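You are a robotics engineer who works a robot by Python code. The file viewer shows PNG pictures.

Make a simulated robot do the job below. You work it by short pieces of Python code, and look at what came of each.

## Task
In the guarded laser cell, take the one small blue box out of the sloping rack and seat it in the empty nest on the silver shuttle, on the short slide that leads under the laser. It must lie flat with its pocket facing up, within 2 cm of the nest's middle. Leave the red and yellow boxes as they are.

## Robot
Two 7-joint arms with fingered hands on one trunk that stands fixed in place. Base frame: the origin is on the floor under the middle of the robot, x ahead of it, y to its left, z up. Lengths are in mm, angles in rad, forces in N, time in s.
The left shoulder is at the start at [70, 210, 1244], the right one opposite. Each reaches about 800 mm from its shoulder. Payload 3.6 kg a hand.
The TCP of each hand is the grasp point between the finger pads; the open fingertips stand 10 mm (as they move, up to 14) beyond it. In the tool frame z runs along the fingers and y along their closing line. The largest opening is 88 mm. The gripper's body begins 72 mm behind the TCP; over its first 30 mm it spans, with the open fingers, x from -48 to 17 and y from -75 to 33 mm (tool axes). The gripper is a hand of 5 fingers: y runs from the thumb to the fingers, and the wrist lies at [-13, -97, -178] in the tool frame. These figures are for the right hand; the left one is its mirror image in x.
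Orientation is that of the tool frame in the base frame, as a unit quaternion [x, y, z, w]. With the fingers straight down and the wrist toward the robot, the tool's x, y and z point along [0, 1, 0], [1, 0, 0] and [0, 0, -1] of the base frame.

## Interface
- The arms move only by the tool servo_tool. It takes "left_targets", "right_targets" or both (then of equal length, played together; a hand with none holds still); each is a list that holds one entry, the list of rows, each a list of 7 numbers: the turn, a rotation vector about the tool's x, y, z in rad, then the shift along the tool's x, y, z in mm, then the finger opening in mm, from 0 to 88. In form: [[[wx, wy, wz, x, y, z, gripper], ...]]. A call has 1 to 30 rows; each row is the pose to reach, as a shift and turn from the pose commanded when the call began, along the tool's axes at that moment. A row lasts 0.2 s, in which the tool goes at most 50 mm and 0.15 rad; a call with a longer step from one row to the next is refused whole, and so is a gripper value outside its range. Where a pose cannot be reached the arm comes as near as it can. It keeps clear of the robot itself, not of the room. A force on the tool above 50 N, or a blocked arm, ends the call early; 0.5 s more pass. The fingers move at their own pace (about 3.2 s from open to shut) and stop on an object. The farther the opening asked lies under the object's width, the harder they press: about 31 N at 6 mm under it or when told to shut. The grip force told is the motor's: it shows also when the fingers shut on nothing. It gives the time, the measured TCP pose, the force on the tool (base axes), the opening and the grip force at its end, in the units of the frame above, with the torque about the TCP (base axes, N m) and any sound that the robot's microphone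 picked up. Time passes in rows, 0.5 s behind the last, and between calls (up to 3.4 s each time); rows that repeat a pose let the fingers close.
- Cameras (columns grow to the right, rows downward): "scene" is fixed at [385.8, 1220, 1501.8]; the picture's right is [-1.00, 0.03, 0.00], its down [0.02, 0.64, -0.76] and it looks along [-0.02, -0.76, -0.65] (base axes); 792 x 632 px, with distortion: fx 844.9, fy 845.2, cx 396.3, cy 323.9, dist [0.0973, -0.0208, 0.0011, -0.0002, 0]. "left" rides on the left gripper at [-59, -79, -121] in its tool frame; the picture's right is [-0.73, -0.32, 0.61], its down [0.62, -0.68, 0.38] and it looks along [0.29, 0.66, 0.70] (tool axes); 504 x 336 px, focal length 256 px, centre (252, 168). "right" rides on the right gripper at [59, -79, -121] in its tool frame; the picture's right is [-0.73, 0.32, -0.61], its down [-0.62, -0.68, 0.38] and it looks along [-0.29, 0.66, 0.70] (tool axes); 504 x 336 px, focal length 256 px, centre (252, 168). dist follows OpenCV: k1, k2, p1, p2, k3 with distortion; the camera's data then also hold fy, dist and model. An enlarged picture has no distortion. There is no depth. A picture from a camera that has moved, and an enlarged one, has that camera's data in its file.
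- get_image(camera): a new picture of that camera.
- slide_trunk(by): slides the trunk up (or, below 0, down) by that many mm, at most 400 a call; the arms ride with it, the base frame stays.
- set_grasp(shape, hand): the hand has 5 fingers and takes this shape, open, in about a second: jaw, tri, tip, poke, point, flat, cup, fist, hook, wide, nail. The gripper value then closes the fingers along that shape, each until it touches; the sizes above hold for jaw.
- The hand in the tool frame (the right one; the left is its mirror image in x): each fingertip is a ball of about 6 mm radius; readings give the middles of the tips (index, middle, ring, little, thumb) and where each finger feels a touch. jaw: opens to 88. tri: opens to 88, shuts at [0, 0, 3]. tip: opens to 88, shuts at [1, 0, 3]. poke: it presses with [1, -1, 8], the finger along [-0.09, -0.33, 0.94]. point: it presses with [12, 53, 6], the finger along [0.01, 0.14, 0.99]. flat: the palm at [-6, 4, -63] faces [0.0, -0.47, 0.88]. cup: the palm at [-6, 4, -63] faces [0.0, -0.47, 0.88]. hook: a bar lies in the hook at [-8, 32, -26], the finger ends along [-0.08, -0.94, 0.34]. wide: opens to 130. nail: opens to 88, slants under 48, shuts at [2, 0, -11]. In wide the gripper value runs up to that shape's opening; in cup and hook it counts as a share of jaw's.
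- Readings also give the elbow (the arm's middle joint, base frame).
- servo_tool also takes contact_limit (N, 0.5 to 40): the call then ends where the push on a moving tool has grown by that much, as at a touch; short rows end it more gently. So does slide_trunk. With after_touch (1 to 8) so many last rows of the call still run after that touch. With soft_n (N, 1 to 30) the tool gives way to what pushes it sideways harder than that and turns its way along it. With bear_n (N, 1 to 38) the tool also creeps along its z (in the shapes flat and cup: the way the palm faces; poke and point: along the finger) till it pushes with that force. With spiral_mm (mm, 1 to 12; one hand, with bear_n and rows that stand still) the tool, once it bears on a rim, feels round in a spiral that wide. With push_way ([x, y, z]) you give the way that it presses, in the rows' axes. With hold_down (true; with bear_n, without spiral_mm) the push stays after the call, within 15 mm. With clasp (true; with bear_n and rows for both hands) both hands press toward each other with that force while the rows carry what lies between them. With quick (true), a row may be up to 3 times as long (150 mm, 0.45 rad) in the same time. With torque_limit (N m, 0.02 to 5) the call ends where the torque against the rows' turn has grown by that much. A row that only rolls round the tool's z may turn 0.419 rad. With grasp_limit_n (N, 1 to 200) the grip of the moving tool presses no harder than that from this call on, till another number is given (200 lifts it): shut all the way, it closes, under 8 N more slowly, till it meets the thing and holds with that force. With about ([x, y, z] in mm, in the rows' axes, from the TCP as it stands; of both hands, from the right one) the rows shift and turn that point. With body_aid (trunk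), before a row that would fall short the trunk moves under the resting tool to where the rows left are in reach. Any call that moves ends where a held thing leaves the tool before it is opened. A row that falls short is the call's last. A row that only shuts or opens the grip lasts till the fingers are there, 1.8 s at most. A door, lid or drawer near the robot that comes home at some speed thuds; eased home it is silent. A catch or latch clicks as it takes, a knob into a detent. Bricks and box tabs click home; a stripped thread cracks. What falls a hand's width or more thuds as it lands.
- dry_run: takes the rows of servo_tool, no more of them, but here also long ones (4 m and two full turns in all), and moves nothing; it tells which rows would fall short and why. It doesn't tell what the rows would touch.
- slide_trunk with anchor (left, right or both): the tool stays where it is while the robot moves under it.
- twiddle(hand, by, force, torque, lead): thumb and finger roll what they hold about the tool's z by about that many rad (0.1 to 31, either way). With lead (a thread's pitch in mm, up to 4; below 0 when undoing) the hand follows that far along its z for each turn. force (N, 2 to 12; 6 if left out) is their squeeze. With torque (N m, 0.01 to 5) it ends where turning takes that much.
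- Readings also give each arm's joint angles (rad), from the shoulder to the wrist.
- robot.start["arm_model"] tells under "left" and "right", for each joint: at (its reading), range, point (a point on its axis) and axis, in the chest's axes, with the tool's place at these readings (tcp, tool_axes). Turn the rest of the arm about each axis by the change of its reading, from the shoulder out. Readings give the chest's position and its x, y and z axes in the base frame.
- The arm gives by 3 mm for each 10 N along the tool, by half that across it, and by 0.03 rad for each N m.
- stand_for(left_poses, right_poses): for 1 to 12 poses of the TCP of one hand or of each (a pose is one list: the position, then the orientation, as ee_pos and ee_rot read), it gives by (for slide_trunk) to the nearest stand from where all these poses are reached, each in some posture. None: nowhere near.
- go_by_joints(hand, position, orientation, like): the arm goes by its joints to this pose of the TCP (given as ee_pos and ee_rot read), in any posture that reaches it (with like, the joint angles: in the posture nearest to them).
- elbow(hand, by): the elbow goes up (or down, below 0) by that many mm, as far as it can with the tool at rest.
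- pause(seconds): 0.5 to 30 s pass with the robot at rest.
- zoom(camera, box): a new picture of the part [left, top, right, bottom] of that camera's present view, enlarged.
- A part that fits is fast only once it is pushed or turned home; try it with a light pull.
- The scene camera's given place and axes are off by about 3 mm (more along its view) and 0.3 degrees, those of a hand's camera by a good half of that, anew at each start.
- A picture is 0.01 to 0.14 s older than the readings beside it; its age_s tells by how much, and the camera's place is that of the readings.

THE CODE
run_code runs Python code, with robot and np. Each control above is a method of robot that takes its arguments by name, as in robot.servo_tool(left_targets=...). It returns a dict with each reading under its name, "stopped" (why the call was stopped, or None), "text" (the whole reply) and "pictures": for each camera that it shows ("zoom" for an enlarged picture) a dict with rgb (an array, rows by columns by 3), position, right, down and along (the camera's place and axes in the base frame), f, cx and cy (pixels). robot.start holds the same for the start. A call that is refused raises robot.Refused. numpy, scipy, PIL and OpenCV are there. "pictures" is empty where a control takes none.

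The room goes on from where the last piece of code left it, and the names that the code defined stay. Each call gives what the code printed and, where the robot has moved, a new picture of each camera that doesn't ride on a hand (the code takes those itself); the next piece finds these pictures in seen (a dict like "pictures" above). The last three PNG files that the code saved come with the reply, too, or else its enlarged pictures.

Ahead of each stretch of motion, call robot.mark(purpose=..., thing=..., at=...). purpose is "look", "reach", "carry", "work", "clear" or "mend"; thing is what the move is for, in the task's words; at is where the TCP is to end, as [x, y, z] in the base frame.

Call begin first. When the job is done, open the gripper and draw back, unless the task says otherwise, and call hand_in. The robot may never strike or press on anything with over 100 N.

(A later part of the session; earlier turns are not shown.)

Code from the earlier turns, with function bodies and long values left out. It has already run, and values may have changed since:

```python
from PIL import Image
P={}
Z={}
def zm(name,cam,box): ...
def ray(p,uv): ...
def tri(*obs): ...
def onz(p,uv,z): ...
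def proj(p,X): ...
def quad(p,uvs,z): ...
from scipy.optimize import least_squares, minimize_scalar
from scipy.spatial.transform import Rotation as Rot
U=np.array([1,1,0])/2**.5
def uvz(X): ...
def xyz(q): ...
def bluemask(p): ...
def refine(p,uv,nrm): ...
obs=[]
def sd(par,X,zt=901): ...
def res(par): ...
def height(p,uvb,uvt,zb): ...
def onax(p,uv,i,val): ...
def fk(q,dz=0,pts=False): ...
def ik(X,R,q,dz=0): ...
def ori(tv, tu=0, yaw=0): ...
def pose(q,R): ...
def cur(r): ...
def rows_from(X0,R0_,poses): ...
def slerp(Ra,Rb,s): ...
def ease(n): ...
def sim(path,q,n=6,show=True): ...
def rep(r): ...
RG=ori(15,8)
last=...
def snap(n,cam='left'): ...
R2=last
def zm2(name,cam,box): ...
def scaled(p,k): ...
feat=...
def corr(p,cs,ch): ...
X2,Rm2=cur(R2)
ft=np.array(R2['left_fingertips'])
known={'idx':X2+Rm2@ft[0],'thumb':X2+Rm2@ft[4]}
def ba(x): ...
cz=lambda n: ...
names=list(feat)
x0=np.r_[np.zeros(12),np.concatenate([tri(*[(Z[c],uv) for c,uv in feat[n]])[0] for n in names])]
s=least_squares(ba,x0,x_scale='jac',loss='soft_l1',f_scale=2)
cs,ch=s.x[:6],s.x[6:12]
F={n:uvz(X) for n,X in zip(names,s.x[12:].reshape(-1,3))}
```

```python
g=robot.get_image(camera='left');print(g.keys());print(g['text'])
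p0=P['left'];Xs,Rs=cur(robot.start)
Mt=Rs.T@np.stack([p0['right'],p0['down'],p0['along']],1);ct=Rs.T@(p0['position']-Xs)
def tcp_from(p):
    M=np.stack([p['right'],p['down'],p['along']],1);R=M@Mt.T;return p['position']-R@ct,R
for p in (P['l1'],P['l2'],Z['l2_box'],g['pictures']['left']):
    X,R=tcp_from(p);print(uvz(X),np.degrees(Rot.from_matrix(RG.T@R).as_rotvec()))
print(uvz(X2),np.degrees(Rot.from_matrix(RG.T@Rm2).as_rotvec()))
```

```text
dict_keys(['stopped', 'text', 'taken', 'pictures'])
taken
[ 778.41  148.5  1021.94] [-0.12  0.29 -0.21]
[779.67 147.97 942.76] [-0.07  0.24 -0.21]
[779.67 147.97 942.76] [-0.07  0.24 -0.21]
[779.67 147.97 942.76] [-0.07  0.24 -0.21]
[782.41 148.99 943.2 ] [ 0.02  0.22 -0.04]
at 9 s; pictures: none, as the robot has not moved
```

```python
X2r,Rm2r=cur(R2)
X2,Rm2=tcp_from(P['l2']);known={'idx':X2+Rm2@ft[0],'thumb':X2+Rm2@ft[4]}
feat['idx']=[('s2_tips',(429,410)),('l2_f',(583,467))]
s=least_squares(ba,x0,x_scale='jac',loss='soft_l1',f_scale=2);cs,ch=s.x[:6],s.x[6:12];print(cs[:3],np.degrees(cs[3:]),ch[:3],np.degrees(ch[3:]),s.cost)
F={n:uvz(X) for n,X in zip(names,s.x[12:].reshape(-1,3))}
for n in names: print(n,F[n],tri(*[(cz(c),uv) for c,uv in feat[n]])[1])
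print({k:uvz(v) for k,v in known.items()})
zt=np.mean([F['insFF'][2],F['insFR'][2]])
obs2=[(corr(p,cs,ch),uv) for p,uv in obs]
for nm,l,nr in [('l2_box',[(200,414),(400,299),(620,171)],(-.5,-.87)),('l2_box',[(720,188),(800,303),(880,413)],(.82,-.57)),('l2_box',[(675,145)],(0,-1)),('l2_box',[(912,480)],(1,0))]:
    for uv in l: obs2.append((cz(nm),refine(Z[nm],uv,nr)))
def res(par):
    out=[]
    for p,uv in obs2:
        o,d=ray(p,uv); out.append(minimize_scalar(lambda t:sd(par,o+d*t,zt),bounds=(100,950),method='bounded',options={'xatol':1e-6}).fun)
    return out
for rr in (2,3,4):
    f=least_squares(lambda x:res([*x,rr]),[778,155,0.001,124,55,17],diff_step=1e-4);print(rr,f.x,np.degrees(f.x[2]),f.cost)
f=least_squares(res,[778,155,0.001,124,55,17,3],diff_step=1e-4);print(zt,f.x,f.fun)
print('crease/rail pt',uvz(tri((cz('s_e2'),(104,229)),(cz('l2_box'),(978,492)))[0]))
for zf in (883,885,887):
    print(zf,'crease',onax(cz('s_e2'),(150,230),2,zf),onax(cz('l2_box'),(960,514),2,zf),onax(cz('l2_box'),(700,655),2,zf),'front edge',onax(cz('s_e2'),(700,571),2,zf),onax(cz('l2_box'),(700,42),2,zf))
zs=F['screwN'][2]-.3
print('stop near end',[onax(cz('s_e1'),uv,2,zs) for uv in [(530,448),(600,497),(400,511)]],'far',[onax(cz('l2_box'),uv,2,zs) for uv in [(548,105),(580,155)]])
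print('rail near',[onax(cz('s_e1'),uv,2,F['railF'][2]) for uv in [(636,419),(703,369),(322,112)]])
```

```text
[ 4.22  1.15 -1.87] [0.14 0.   0.33] [ 0.51 -0.43  1.24] [-0.01  0.15 -0.01] 16.69943184360841
screwN [750.85 192.68 901.91] [0.35, 0.36, 0.14, 0.8]
screwF [798.93 192.68 902.14] [0.28, 0.32, 0.22, 0.81]
dot [795.4  155.6  896.28] [0.26, 0.27, 0.34, 0.81]
insFF [823.57 173.52 900.54] [0.04, 0.59, 0.6]
insFR [823.35 137.88 900.71] [0.3, 0.59, 0.82]
insNR [725.62 138.93 901.71] [0.23, 0.23]
railF [842.26 185.66 890.55] [0.15, 0.15]
railF2 [853.3  185.22 890.47] [0.14, 0.14]
nestNR [768.04 277.9  940.35] [0.04, 0.04]
nestNF [767.78 337.52 939.8 ] [0.39, 0.35, 0.36]
nestFR [900.87 278.08 940.45] [0.38, 0.29, 0.22, 0.53]
nestFF [901.12 337.16 940.42] [0.74, 0.39, 0.95]
scr1 [536.59 120.07 899.01] [0.3, 0.3]
scr2 [538.59 151.72 897.91] [0.06, 0.06]
scr3 [606.19 193.75 902.8 ] [0.01, 0.01]
idx [786.91 184.01 936.11] [0.06, 0.06]
idxDIP [790.17 189.38 951.08] [0.29, 0.29]
idxPIP [785.69 191.39 971.88] [0.42, 0.42]
thumb [779.84 108.91 946.26] [0.14, 0.14]
thumbIP [782.14 107.09 965.07] [0.44, 0.44]
{'idx': array([787.26, 184.14, 936.19]), 'thumb': array([779.82, 109.97, 946.11])}
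2 [774.4  155.79  -0.01 126.14  53.77  17.18] -0.3170299252009304 0.4466512807669364
3 [774.27 155.69  -0.   126.75  54.65  17.44] -0.20453172890551993 0.17748640572372948
4 [774.14 155.6   -0.   127.4   55.51  17.73] -0.12124885286178165 0.10052509046889044
900.6238717991198 [774.16 155.62  -0.   127.27  55.35  17.67   3.81] [-0.02  0.01 -0.02  0.01 -0.01  0.   -0.02  0.1   0.02 -0.13  0.01  0.02  0.03 -0.02 -0.    0.07  0.07 -0.07  0.08 -0.11 -0.24 -0.04  0.11 -0.09
 -0.03 -0.11  0.17  0.09]
crease/rail pt [842.67 124.31 891.05]
883 crease [835.43 121.97 883.  ] [840.79 124.43 883.  ] [803.16 124.07 883.  ] front edge [826.3  200.18 883.  ] [850.77 203.69 883.  ]
885 crease [836.39 123.49 885.  ] [840.46 124.07 885.  ] [803.21 123.71 885.  ] front edge [827.29 201.45 885.  ] [850.33 202.53 885.  ]
887 crease [837.36 125.02 887.  ] [840.12 123.71 887.  ] [803.25 123.36 887.  ] front edge [828.29 202.72 887.  ] [849.9  201.38 887.  ]
stop near end [array([726.84, 188.1 , 901.61]), array([726.95, 198.93, 901.61]), array([743.47, 184.23, 901.61])] far [array([823.95, 196.57, 901.61]), array([823.85, 186.79, 901.61])]
rail near [array([707.88, 186.3 , 890.55]), array([696.91, 186.49, 890.55]), array([696.57, 124.34, 890.55])]
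at 9 s; pictures: none, as the robot has not moved
```

```python
robot.mark(purpose='reach',thing='small blue box',at=list(map(float,xyz([722,157,897]))))
last=robot.set_grasp(shape='tip',hand='left');rep(last);print(last['left_fingertips'],last['chest position'])
snap('l3');print(uvz(tcp_from(P['l3'])[0]))
zm2('s3_tips','scene',[245,320,425,464])
qn=np.array(last['left_joint angles'])
for tv in (15,20):
    sim([([721,156,915],ori(tv),-81),([721,156,897],ori(tv),-81),([725,165,965],ori(tv),-81),([750,230,980],ori(tv),-81),([781,308,965],ori(tv),-81),([781,308,948],ori(tv),-81)],qn.copy())
```

```text
t 10.0 stopped None TCP uvz [782.06 149.2  942.8 ] F [0.57 0.14 0.9 ] T [-0.03  0.01 -0.05] w 84.1 gf 0.1
 tips idx/mid/thumb [array([782.57, 195.99, 933.73]), array([765.93, 151.2 , 974.98]), array([781.33,  99.55, 948.76])] 
 tool [[0.1, 47.6, 2.5], [7.4, -2.5, -35.2], [1.0, -50.0, 0.8]] q [-0.827, 2.098, 0.154, 1.216, 1.639, -1.213, 2.456] elbow [ 480.62  190.   1251.3 ]
[[0.1, 47.6, 2.5], [7.4, -2.5, -35.2], [20.6, -6.0, -45.5], [31.1, -7.2, -51.2], [1.0, -50.0, 0.8]] [3.1, 1.7, 1163.6]
[779.47 148.18 942.36]
[721, 156, 915] [-0.74  2.11  0.    1.52  1.48 -1.25  2.73] 0.0 elbow [ 473.61  195.45 1260.32]
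[721, 156, 897] [-0.81  2.11  0.03  1.5   1.47 -1.22  2.75] 0.0 elbow [ 478.44  189.8  1251.46]
[725, 165, 965] [-0.54  2.11 -0.08  1.53  1.5  -1.33  2.63] 0.0 elbow [ 458.93  211.04 1281.86]
[750, 230, 980] [-0.41  2.04 -0.21  1.4   1.47 -1.29  2.44] 0.0 elbow [ 449.16  237.93 1274.14]
[781, 308, 965] [-0.49  1.93 -0.2   1.12  1.47 -1.18  2.21] 0.0 elbow [ 453.5   251.86 1240.53]
[781, 308, 948] [-0.56  1.91 -0.16  1.11  1.46 -1.15  2.23] 0.0 elbow [ 456.93  249.89 1232.48]
[721, 156, 915] [-0.7   2.1  -0.04  1.59  1.39 -1.23  2.86] 0.0 elbow [ 470.98  199.83 1263.24]
[721, 156, 897] [-0.78  2.1  -0.    1.57  1.38 -1.2   2.89] 0.0 elbow [ 476.14  194.17 1254.1 ]
[725, 165, 965] [-0.5   2.11 -0.13  1.61  1.42 -1.29  2.76] 0.0 elbow [ 455.07  215.2  1286.23]
[750, 230, 980] [-0.35  2.05 -0.29  1.48  1.41 -1.23  2.57] 0.0 elbow [ 443.59  242.22 1281.  ]
[781, 308, 965] [-0.37  1.94 -0.33  1.21  1.4  -1.11  2.35] 0.0 elbow [ 446.14  259.65 1248.36]
[781, 308, 948] [-0.43  1.91 -0.29  1.2   1.38 -1.1   2.37] 0.0 elbow [ 449.61  258.95 1238.9 ]
at 10 s; pictures: scene, l3.png, s3_tips.png
```

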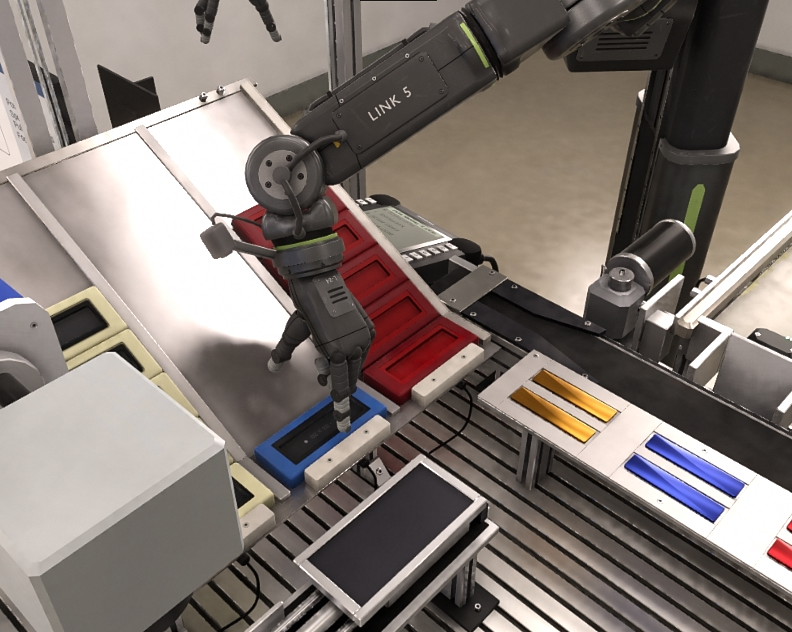

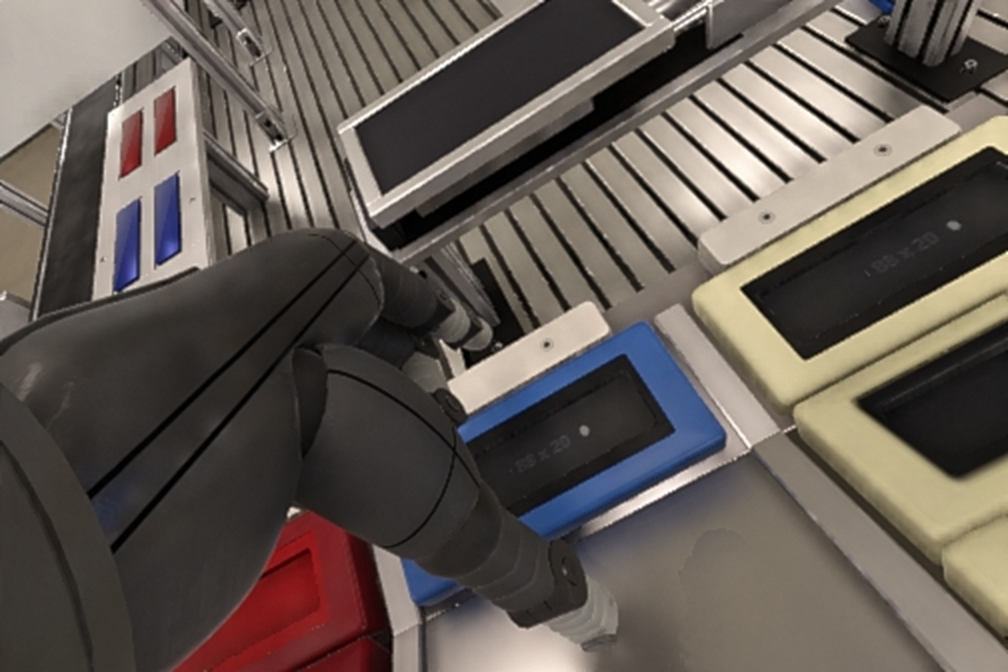

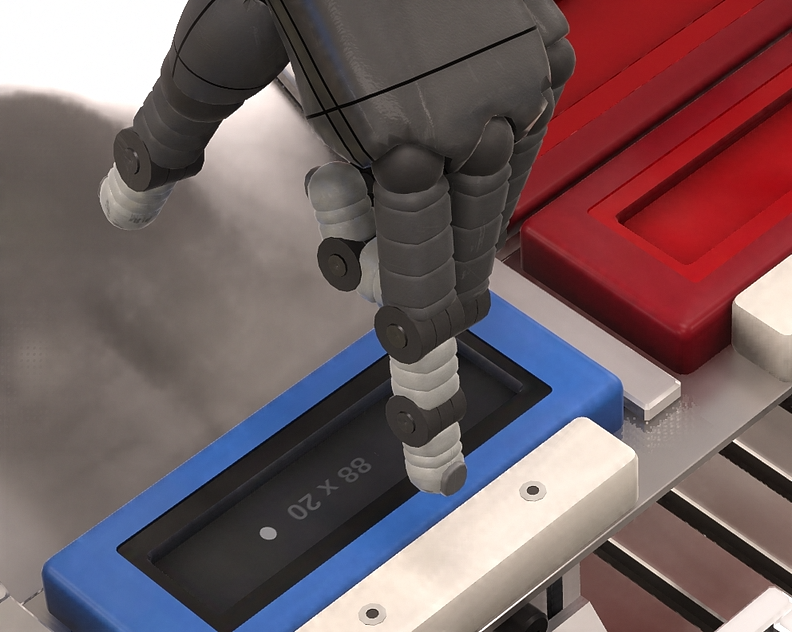

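```python
def now():
    p=robot.get_image(camera='left')['pictures']['left'];return tcp_from(p)
def move(q,R,g,n,g0=None,**kw):
    global last
    Xc,Rc=now();Xg=xyz(q)
    poses=[(Xc+(Xg-Xc)*s,slerp(Rc,R,s),g if g0 is None else g0+(g-g0)*s) for s in ease(n)]
    last=robot.servo_tool(left_targets=[rows_from(Xc,Rc,poses)],**kw);rep(last);st()
def st():
    X,R=now();ft=np.array(last['left_fingertips']);print(' C-frame TCP',uvz(X),'rot err',np.degrees(uvz(Rot.from_matrix(R@RG.T).as_rotvec())),'idx',uvz(X+R@ft[0]),'thumb',uvz(X+R@ft[4]))
RG=ori(14,0)
move([719.5,156.5,915],RG,61,8)
snap('l4');zm2('l4_z','left',[190,130,340,330-100]);zm2('s4','scene',[300,330,435,438])
```

```text
t 12.1 stopped None TCP uvz [722.17 157.19 915.6 ] F [-0.49 -0.92 -0.8 ] T [-0.01  0.01  0.02] w 61.7 gf 0.0
 tips idx/mid/thumb [array([723.19, 192.47, 912.18]), array([704.4 , 153.28, 951.32]), array([722.89, 120.18, 913.07])] 
 tool [[-0.1, 35.3, 3.4], [8.3, -4.1, -39.0], [-0.1, -37.0, 2.8]] q [-0.714, 2.154, -0.066, 1.534, 1.532, -1.203, 2.728] elbow [ 470.37  190.92 1271.6 ]
  > left joints allow a turn about the tool's z of: [3.665, -1.222]
 C-frame TCP [720.54 157.   916.04] rot err [-0.02 -0.46 -0.01] idx [721.49 192.3  912.76] thumb [721.34 120.   913.36]
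at 12 s; pictures: scene, l4.png, l4_z.png, s4.png
```

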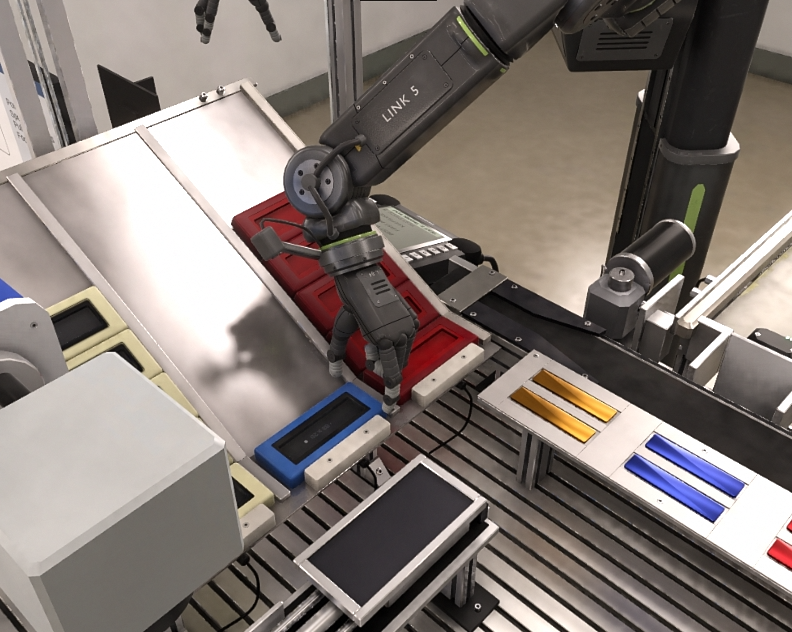

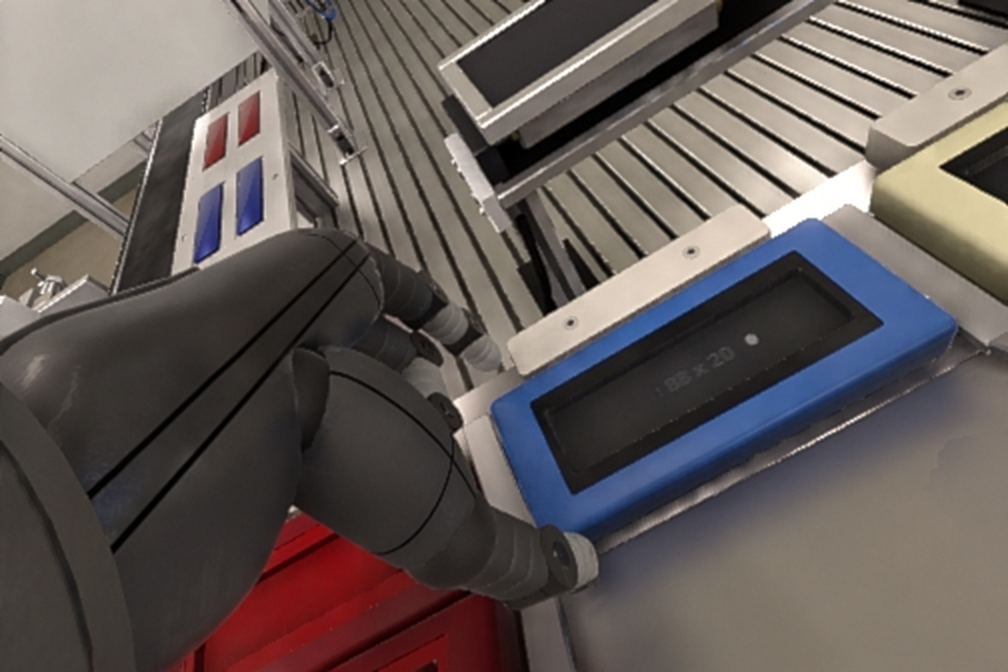

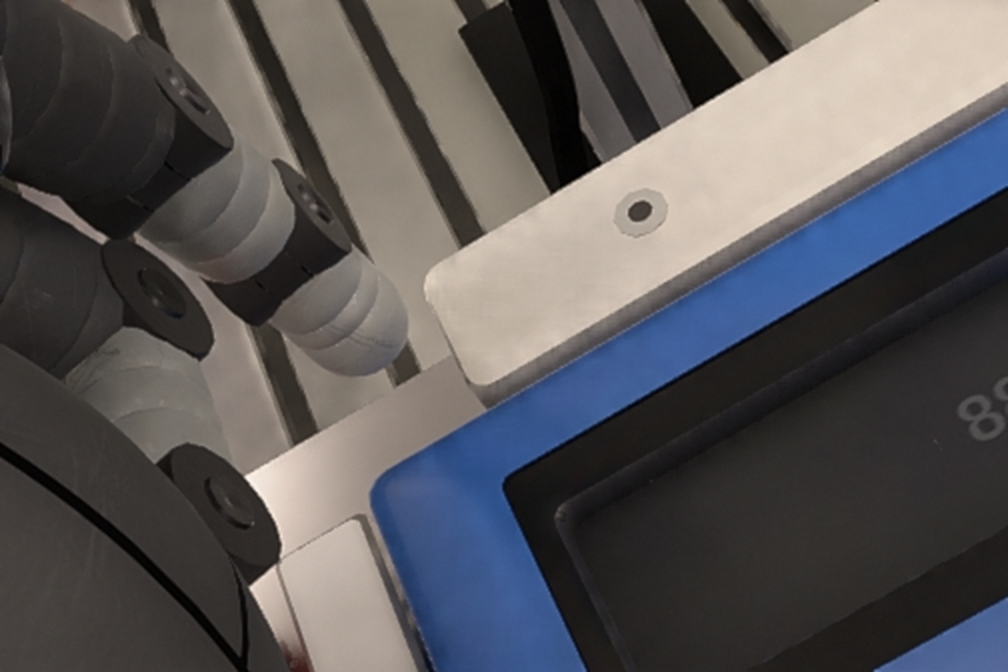

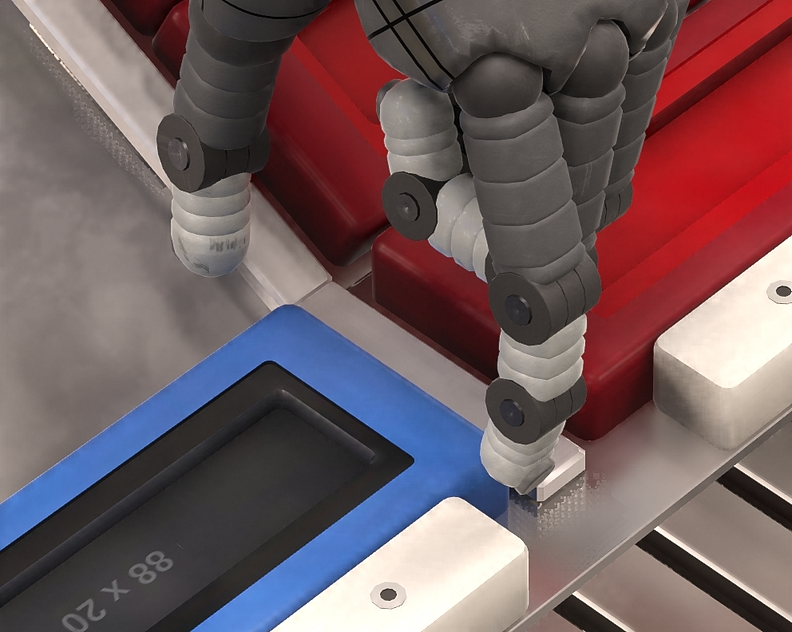

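```python
Z['l4']=scaled(P['l4'],2)
def T(*a):
    X,e=tri(*[(cz(c),uv) for c,uv in a]);return uvz(X),e
print('idx',T(('s4',(517,454)),('l4_z',(355,322))))
print('thumb',T(('s4',(210,238)),('l4',(571,561))))
print('screwN',T(('s4',(388,594.5)),('l4_z',(640,211))))
print('insNF',T(('s4',(416,461)),('l4_z',(500,481))))
print('insNR',T(('s4',(271,358)),('l4',(572,495))))
print('stop corner',T(('s4',(456,493)),('l4_z',(473,392))),T(('s4',(532,543)),('l4_z',(417,276))))
print('rail',T(('s4',(541,487)),('l4_z',(359,517))))
print('midDIP',T(('s4',(406,207)),('l4_z',(230,500))),'idxDIP',T(('s4',(511,412)),('l4_z',(316,203))))
print('dot',T(('s2_tips',(288.5,516.5)),('l4',(752,340))),'insFF',T(('s_e2',(537,310)),('l4',(794,250))),'insFR',T(('s_e2',(314,134)),('l4',(884,324))))
```

```text
idx (array([720.84, 192.9 , 912.05]), [0.27, 0.27])
thumb (array([720.39, 118.95, 913.45]), [0.41, 0.41])
screwN (array([752.11, 193.41, 903.29]), [0.28, 0.28])
insNF (array([725.95, 174.14, 901.18]), [0.25, 0.25])
insNR (array([725.85, 138.8 , 901.54]), [0.51, 0.51])
stop corner (array([727.4 , 184.86, 902.08]), [0.33, 0.33]) (array([727.34, 202.25, 902.47]), [0.35, 0.35])
rail (array([708.25, 186.44, 890.23]), [0.11, 0.11])
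midDIP (array([711.77, 159.36, 940.5 ]), [0.16, 0.16]) idxDIP (array([725.06, 195.86, 927.07]), [0.2, 0.2])
dot (array([796.5 , 156.15, 897.39]), [0.51, 0.51]) insFF (array([824.33, 174.12, 901.71]), [0.47, 0.47]) insFR (array([824.23, 138.55, 901.95]), [0.34, 0.34])
at 12 s; pictures: none, as the robot has not moved
```

```python
Xn,Rn=now();RG=Rn
move(uvz(Xn)+[-1.1,0.8,-17.3],Rn,61,7,contact_limit=3)
snap('l5');zm2('l5_z','left',[205,140,340,230]);zm2('s5','scene',[300,345,435,453])
```

```text
t 13.8 stopped None TCP uvz [719.62 158.18 899.5 ] F [-0.42  0.28  3.  ] T [-0.1  -0.   -0.01] w 61.7 gf 0.0
 tips idx/mid/thumb [array([720.65, 193.46, 896.05]), array([701.79, 154.3 , 935.19]), array([720.34, 121.16, 897.  ])] 
 tool [[-0.1, 35.3, 3.4], [8.3, -4.1, -39.0], [-0.1, -37.0, 2.8]] q [-0.771, 2.147, -0.042, 1.522, 1.522, -1.176, 2.751] elbow [ 476.38  184.48 1260.7 ]
  > left_touch: [-, -, -, -, [4.9, -40.2, 8.9]]
  > left joints allow a turn about the tool's z of: [2.269, -1.222]
 C-frame TCP [718.88 158.57 898.68] rot err [-0.28  0.07  0.06] idx [719.79 193.86 895.23] thumb [719.7  121.56 896.19]
at 14 s; pictures: scene, l5.png, l5_z.png, s5.png
```

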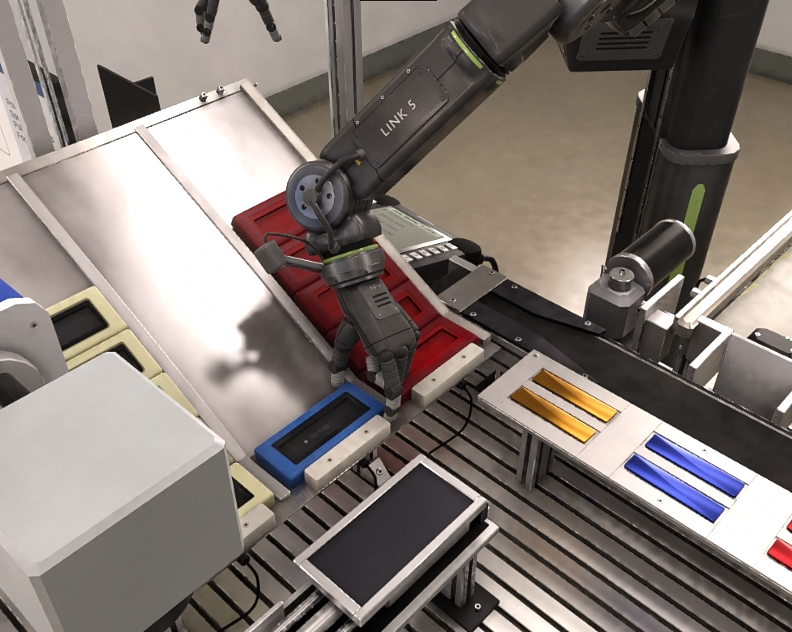

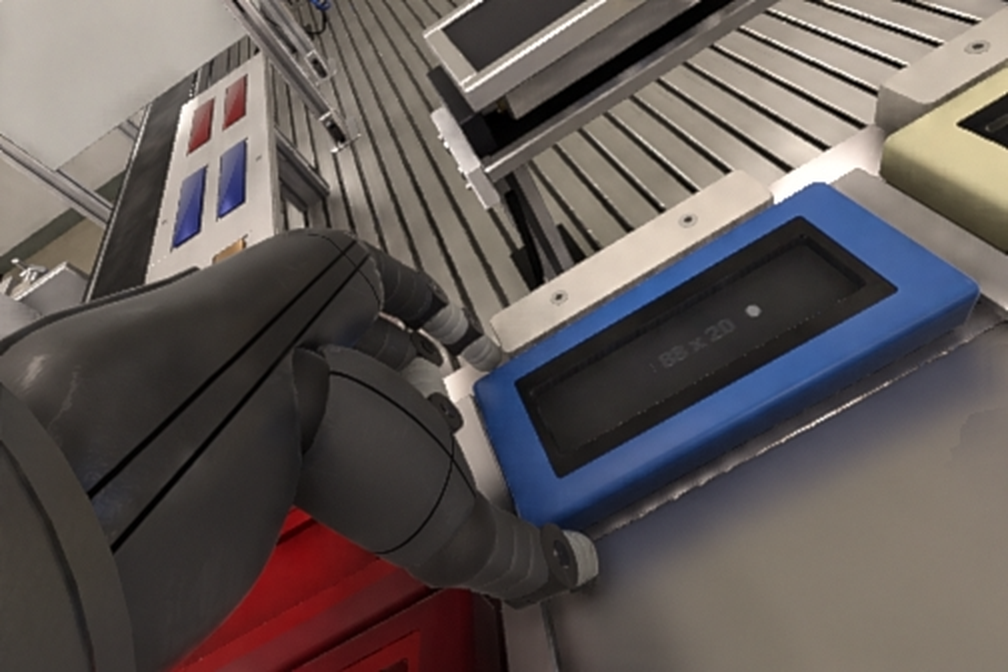

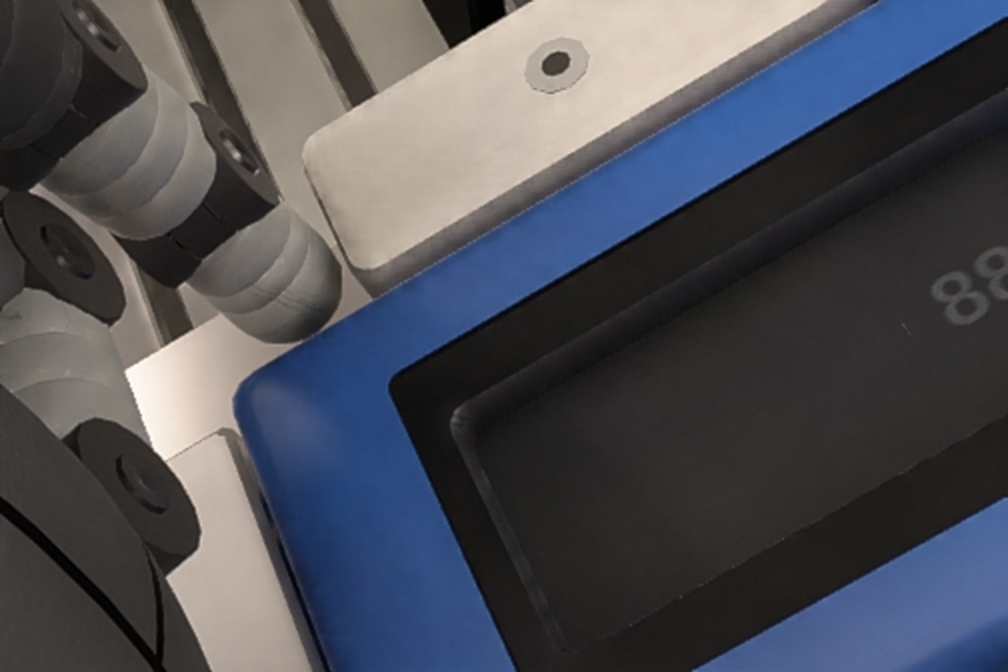

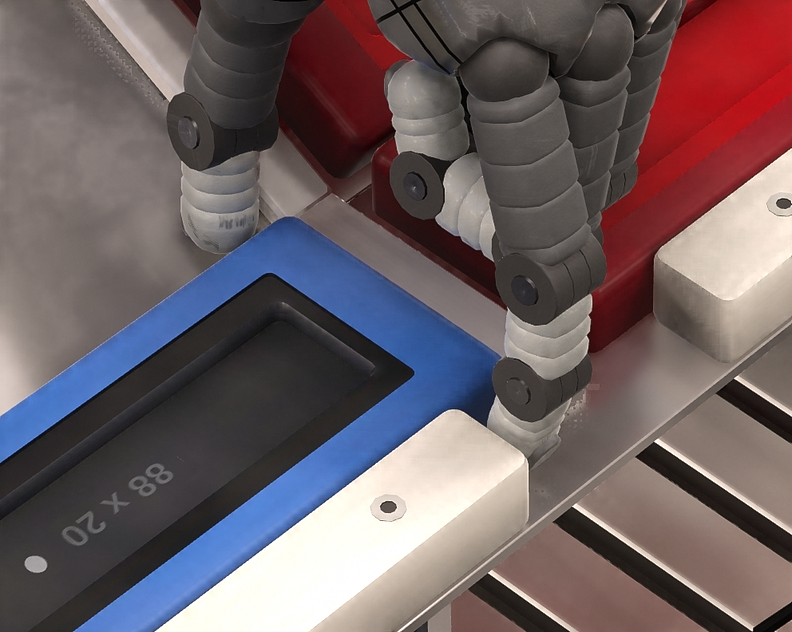

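```python
Xn,Rn=now()
poses=[(Xn+xyz([0,-0.4,0.1]),Rn,56),(Xn+xyz([0,-1.2,0.1]),Rn,50),(Xn+xyz([0,-1.4,0.1]),Rn,44),(Xn+xyz([0,-1.4,0.1]),Rn,40),(Xn+xyz([0,-1.4,0.1]),Rn,40)]
last=robot.servo_tool(left_targets=[rows_from(Xn,Rn,poses)]);rep(last);st()
snap('l6');zm2('s6','scene',[245,345,435,497])
```

```text
t 15.9 stopped None TCP uvz [721.32 157.33 897.9 ] F [-0.35  0.92  2.3 ] T [0.01 0.01 0.04] w 48.3 gf 22.5
 tips idx/mid/thumb [array([722.06, 187.42, 895.16]), array([702.41, 156.17, 944.87]), array([720.79, 124.22, 895.03])] 
 tool [[0.0, 30.1, 2.7], [6.6, -1.4, -50.2], [1.2, -33.1, 2.8]] q [-0.784, 2.149, -0.035, 1.517, 1.524, -1.176, 2.752] elbow [ 479.98  185.54 1260.  ]
  > left_mean force: [0.19, 0.11, 1.51]
  > left_touch: [[0.5, 25.6, 3.0], -, -, -, [-0.2, -28.7, 2.8]]
  > left joints allow a turn about the tool's z of: [2.269, -1.222]
 C-frame TCP [718.96 156.22 897.78] rot err [-0.21  0.07  0.01] idx [719.63 186.31 895.04] thumb [718.49 123.11 894.9 ]
at 16 s; pictures: scene, l6.png, s6.png
```

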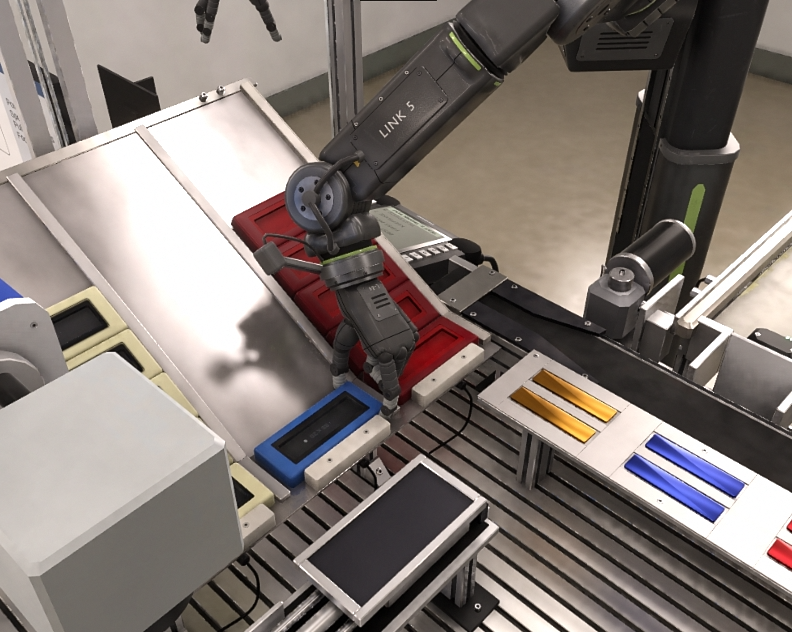

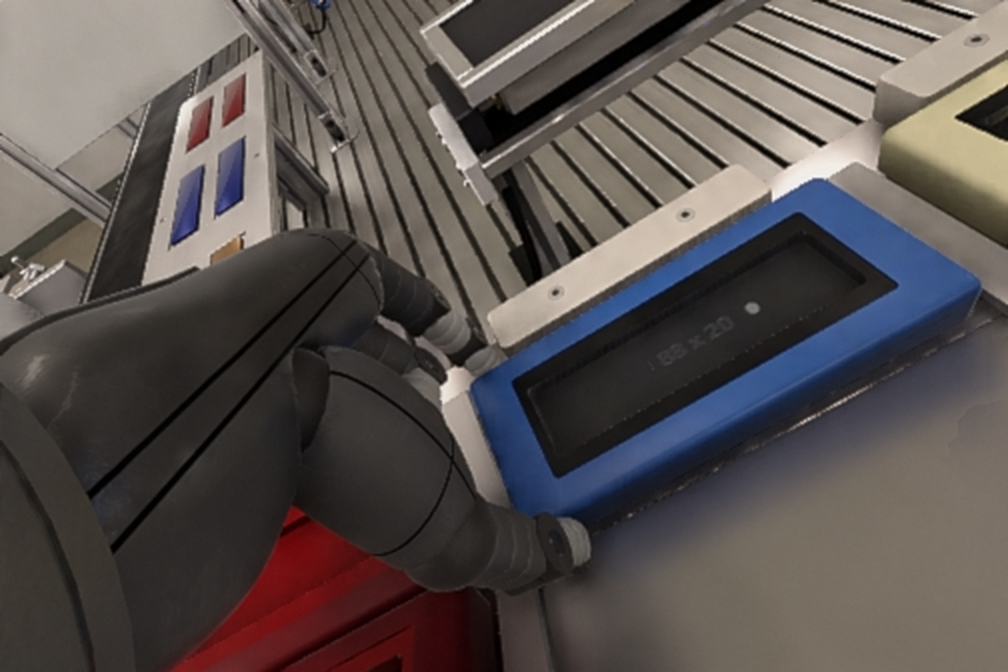

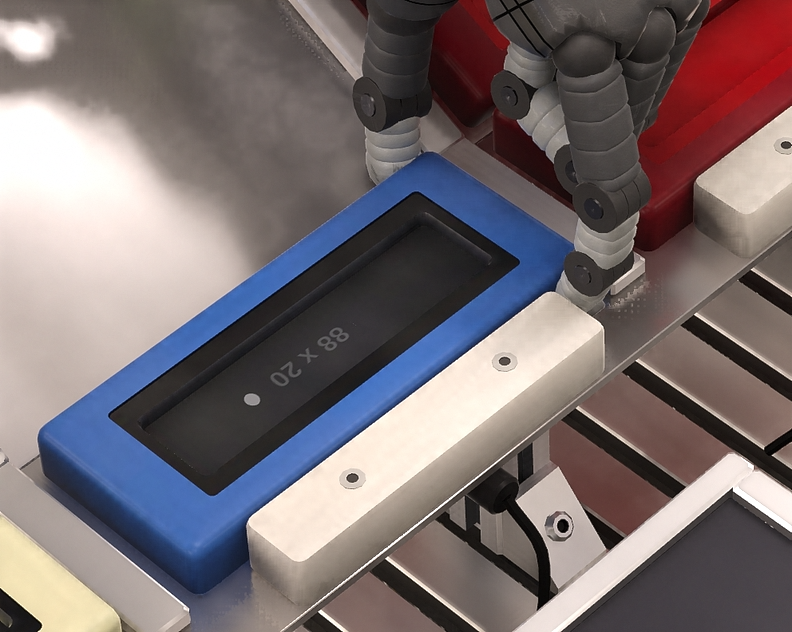

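```python
robot.mark(purpose='carry',thing='small blue box',at=list(map(float,xyz([781,309,950]))))
Xn,Rn=now()
move(uvz(Xn)+[0,-0.5,20],Rn,40,6)
snap('l7');zm2('s7','scene',[245,335,435,487])
```

```text
t 17.8 stopped None TCP uvz [720.4  155.85 917.2 ] F [-0.28 -0.42 -0.4 ] T [0.   0.03 0.  ] w 40.0 gf 18.3
 tips idx/mid/thumb [array([721.65, 186.03, 914.07]), array([701.66, 153.98, 963.09]), array([721.13, 125.63, 914.64])] 
 tool [[-0.4, 30.2, 3.2], [6.7, -2.1, -49.1], [-0.1, -30.2, 2.8]] q [-0.707, 2.15, -0.063, 1.539, 1.529, -1.213, 2.728] elbow [ 471.5   184.98 1269.8 ]
  > left_touch: [[-0.5, 29.4, 2.6], -, -, -, [-1.0, -25.9, 3.3]]
  > left joints allow a turn about the tool's z of: [3.665, -1.222]
 C-frame TCP [719.36 156.83 917.07] rot err [-0.19  0.18  0.04] idx [720.52 187.02 913.96] thumb [720.17 126.62 914.48]
at 18 s; pictures: scene, l7.png, s7.png
```

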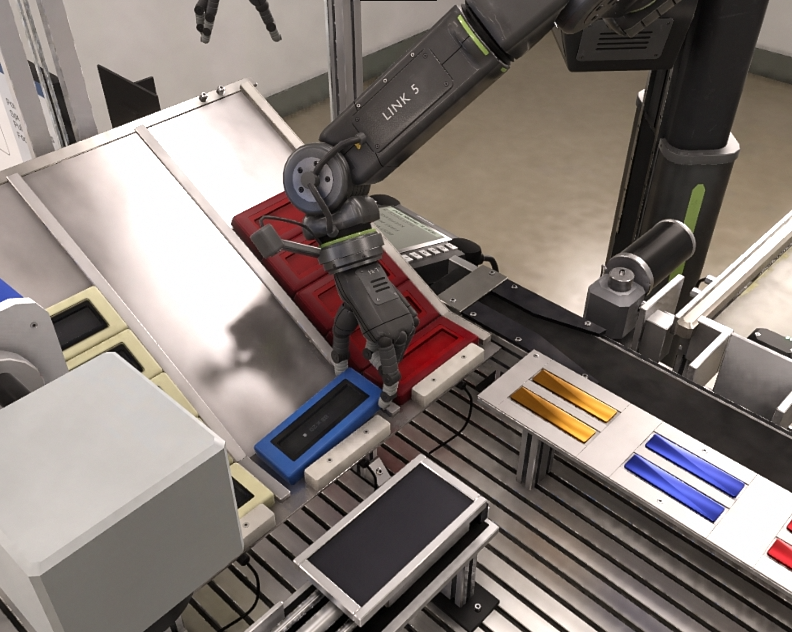

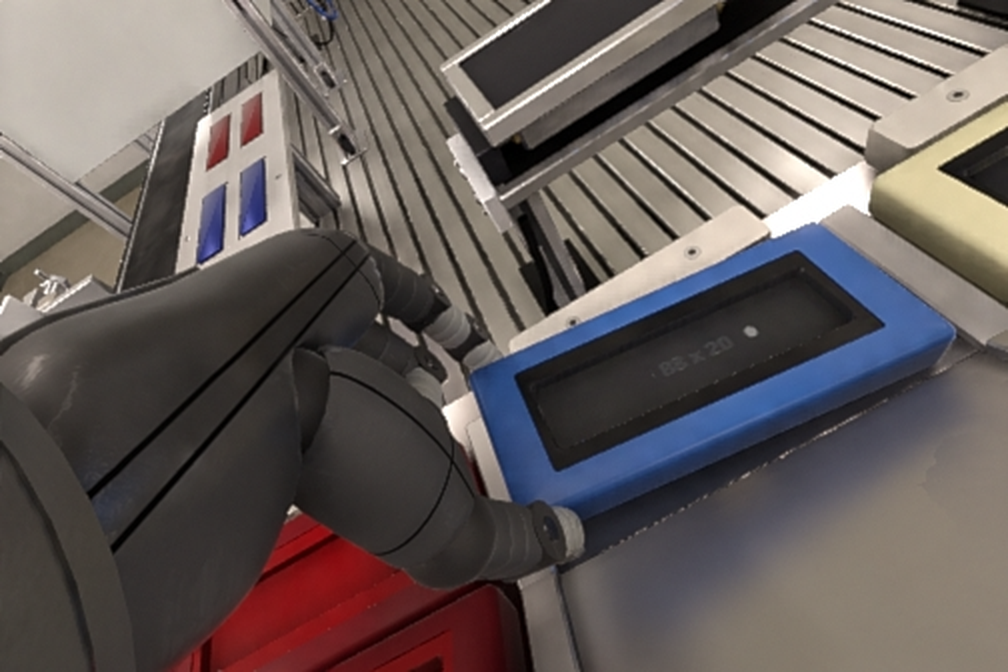

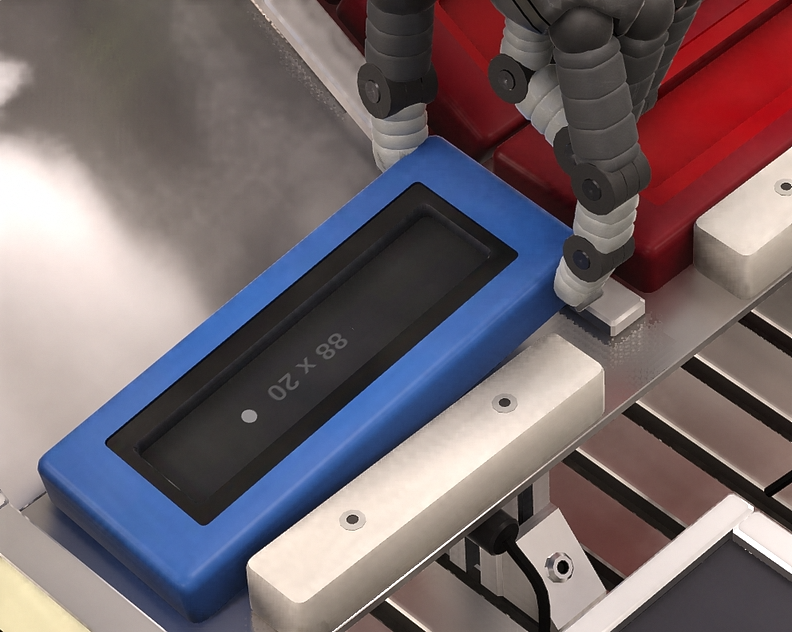

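```python
for k in ('l5','l6','l7'): Z[k]=scaled(P[k],2)
BM={'NR':[-49.2,-17.7,0],'NF':[-49.2,17.7,0],'FF':[49.2,17.7,0],'FR':[49.2,-17.7,0],'dot':[21.3,-0.1,-4.35]}
def boxpose(ob,x0=(775,156,901)):
    def r(x):
        R=Rot.from_rotvec(x[3:]).as_matrix();out=[]
        for c,dd in ob.items():
            for k,uv in dd.items():
                o,d=ray(cz(c),uv);out.append(np.cross(xyz(x[:3]+R@BM[k])-o,d))
        return np.concatenate(out)
    s=least_squares(r,[*x0,0,0,0]);R=Rot.from_rotvec(s.x[3:]).as_matrix()
    print('box top centre',s.x[:3],'rot deg (u,v,z)',np.degrees(s.x[3:]),'rms',np.sqrt((s.fun**2).mean()*3).round(2));return s.x[:3],R
def inbox(B,q): return B[1].T@(np.array(q)-B[0])
B6=boxpose({'s6':dict(NR=(417,189),NF=(522,263),FF=(211,498),FR=(105,416),dot=(251.5,399.5)),'l6':dict(NR=(557,479),NF=(510,385),FF=(801,211),FR=(900,286),dot=(753,308))})
print(inbox(B6,[719.63,186.31,895.04]),inbox(B6,[718.49,123.11,894.9]))
B7=boxpose({'s7':dict(NR=(419,179),NF=(520,256),FF=(204,528),FR=(103,442),dot=(249,416)),'l7':dict(NR=(557,472),NF=(513,375),FF=(798,250),FR=(887,327),dot=(751,332))})
print(inbox(B7,[720.52,187.02,913.96]),inbox(B7,[720.17,126.62,914.48]))
for s_ in ([63.3,27.3,-15],[63.3,-27.3,-15],[-63.3,27.3,-15],[-63.3,-27.3,-15]): print(B7[0]+B7[1]@s_)
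zm2('s7z','scene',[320,345,420,425]);zm2('l7_z','left',[205,140,325,220]);zm2('l7_t','left',[225,220,345,300])
```

```text
box top centre [774.24 154.51 900.52] rot deg (u,v,z) [-0.83 -0.28  0.34] rms 0.57
[-54.44  32.2   -4.74] [-55.96 -30.99  -5.8 ]
box top centre [774.8  155.43 911.91] rot deg (u,v,z) [-0.58  9.13 -1.56] rms 0.45
[-54.78  30.12  -6.35] [-53.52 -30.27  -6.36]
[835.61 180.83 886.73]
[834.17 126.26 887.4 ]
[710.67 184.38 906.8 ]
[709.22 129.8  907.47]
at 18 s; pictures: s7z.png, l7_z.png, l7_t.png
```

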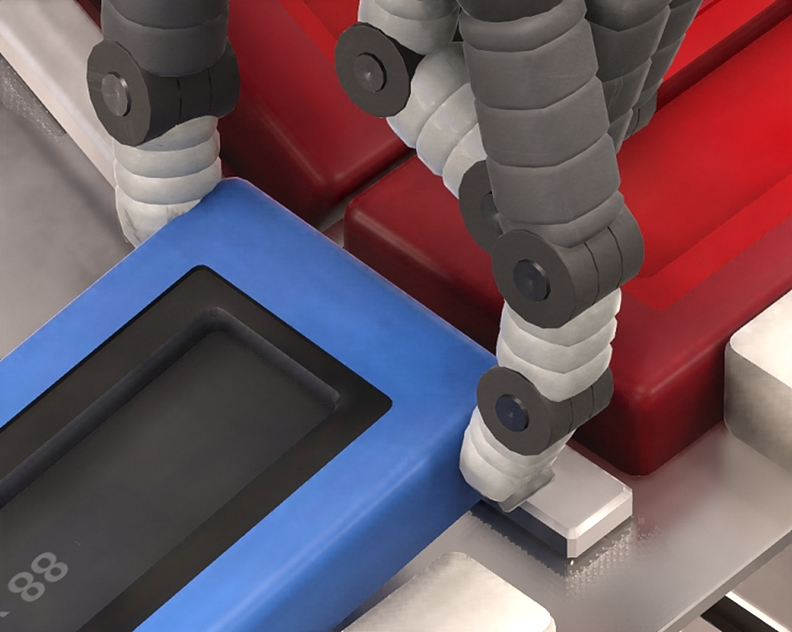

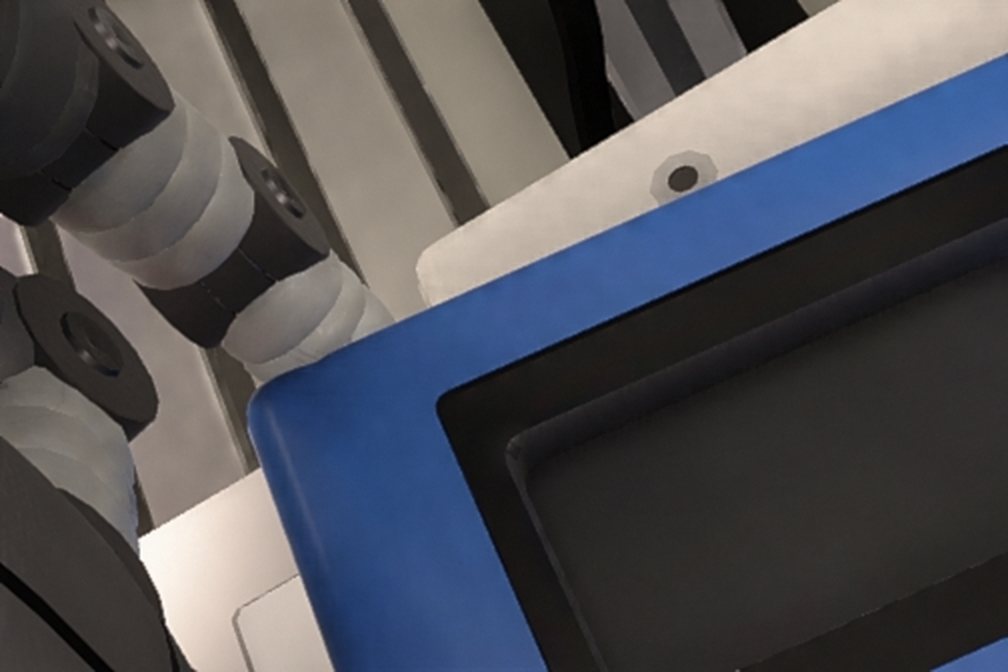

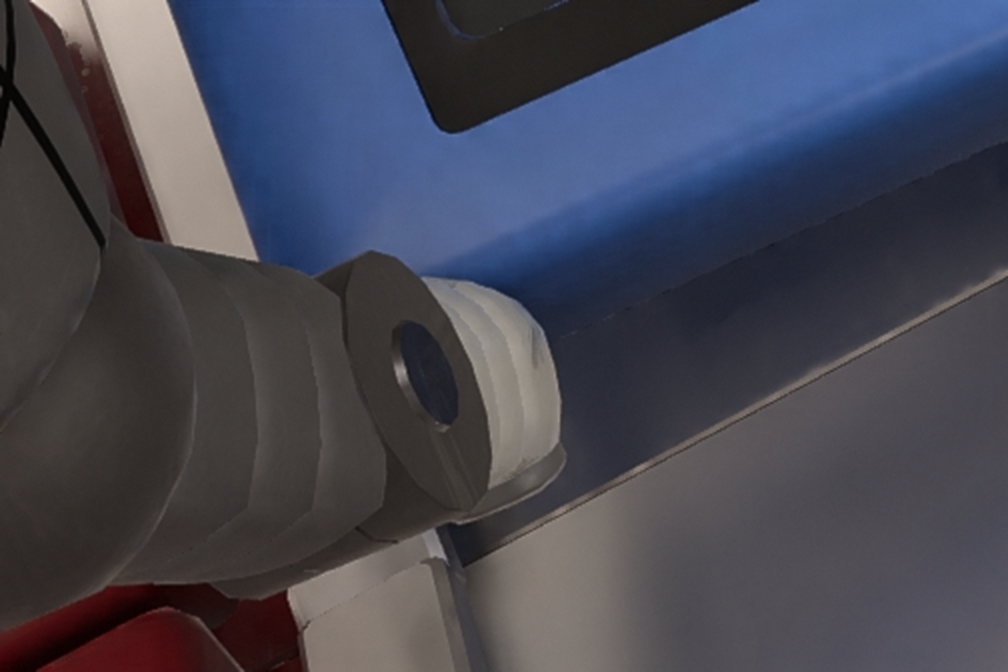

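```python
def on_box_plane(B,c,uv,i,val):
    o,d=ray(cz(c),uv);o=inbox(B,uvz(o));d=B[1].T@uvz(d);return o+d*(val-o[i])/d[i]
print('bottom edges',on_box_plane(B7,'s7z',(430,541),1,27.3),on_box_plane(B7,'l7_t',(700,275),1,-27.3),on_box_plane(B7,'l7_t',(950,166),1,-27.3))
Xn,Rn=now();pin=np.array([-0.25,0,3.0]);Pn=Xn+Rn@pin
R1=Rot.from_rotvec(-U*np.radians(9.0)).as_matrix()@Rn
poses=[]
n=12
for k in range(1,n+1):
    t=k/n;a=min(1,t/0.85);a=a*a*(3-2*a);b=max(0,(t-.15)/.85);b=b*b*(3-2*b)
    R=slerp(Rn,R1,a);poses.append((Pn+xyz([-6.5*a,-21.3*a,-10.2*b])-R@pin,R,40))
robot.mark(purpose='mend',thing='small blue box',at=list(map(float,poses[-1][0])))
last=robot.servo_tool(left_targets=[rows_from(Xn,Rn,poses)],contact_limit=5);rep(last);st()
snap('l8');zm2('s8','scene',[235,335,425,487])
```

```text
bottom edges [-43.23  27.3  -13.47] [-36.83 -27.3  -14.41] [-18.79 -27.3  -14.41]
t 20.8 stopped None TCP uvz [714.96 134.99 906.6 ] F [1.63 1.48 1.7 ] T [-0.06  0.03  0.08] w 47.2 gf 30.1
 tips idx/mid/thumb [array([716.27, 164.01, 899.34]), array([695.21, 140.03, 952.74]), array([716.9 , 103.21, 909.91])] 
 tool [[-0.6, 29.8, 2.9], [7.7, -2.2, -49.8], [-1.5, -31.9, 2.1]] q [-0.648, 2.08, -0.047, 1.573, 1.541, -1.152, 2.731] elbow [ 466.27  209.3  1266.4 ]
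  > left_touch: [[-0.7, 26.8, 2.9], -, -, -, [-0.5, -28.3, 2.2]]
  > left joints allow a turn about the tool's z of: [2.094, -1.396]
 C-frame TCP [712.48 136.51 907.55] rot err [-8.9   0.25  0.08] idx [713.73 165.54 900.3 ] thumb [714.51 104.74 910.84]
at 21 s; pictures: scene, l8.png, s8.png
```

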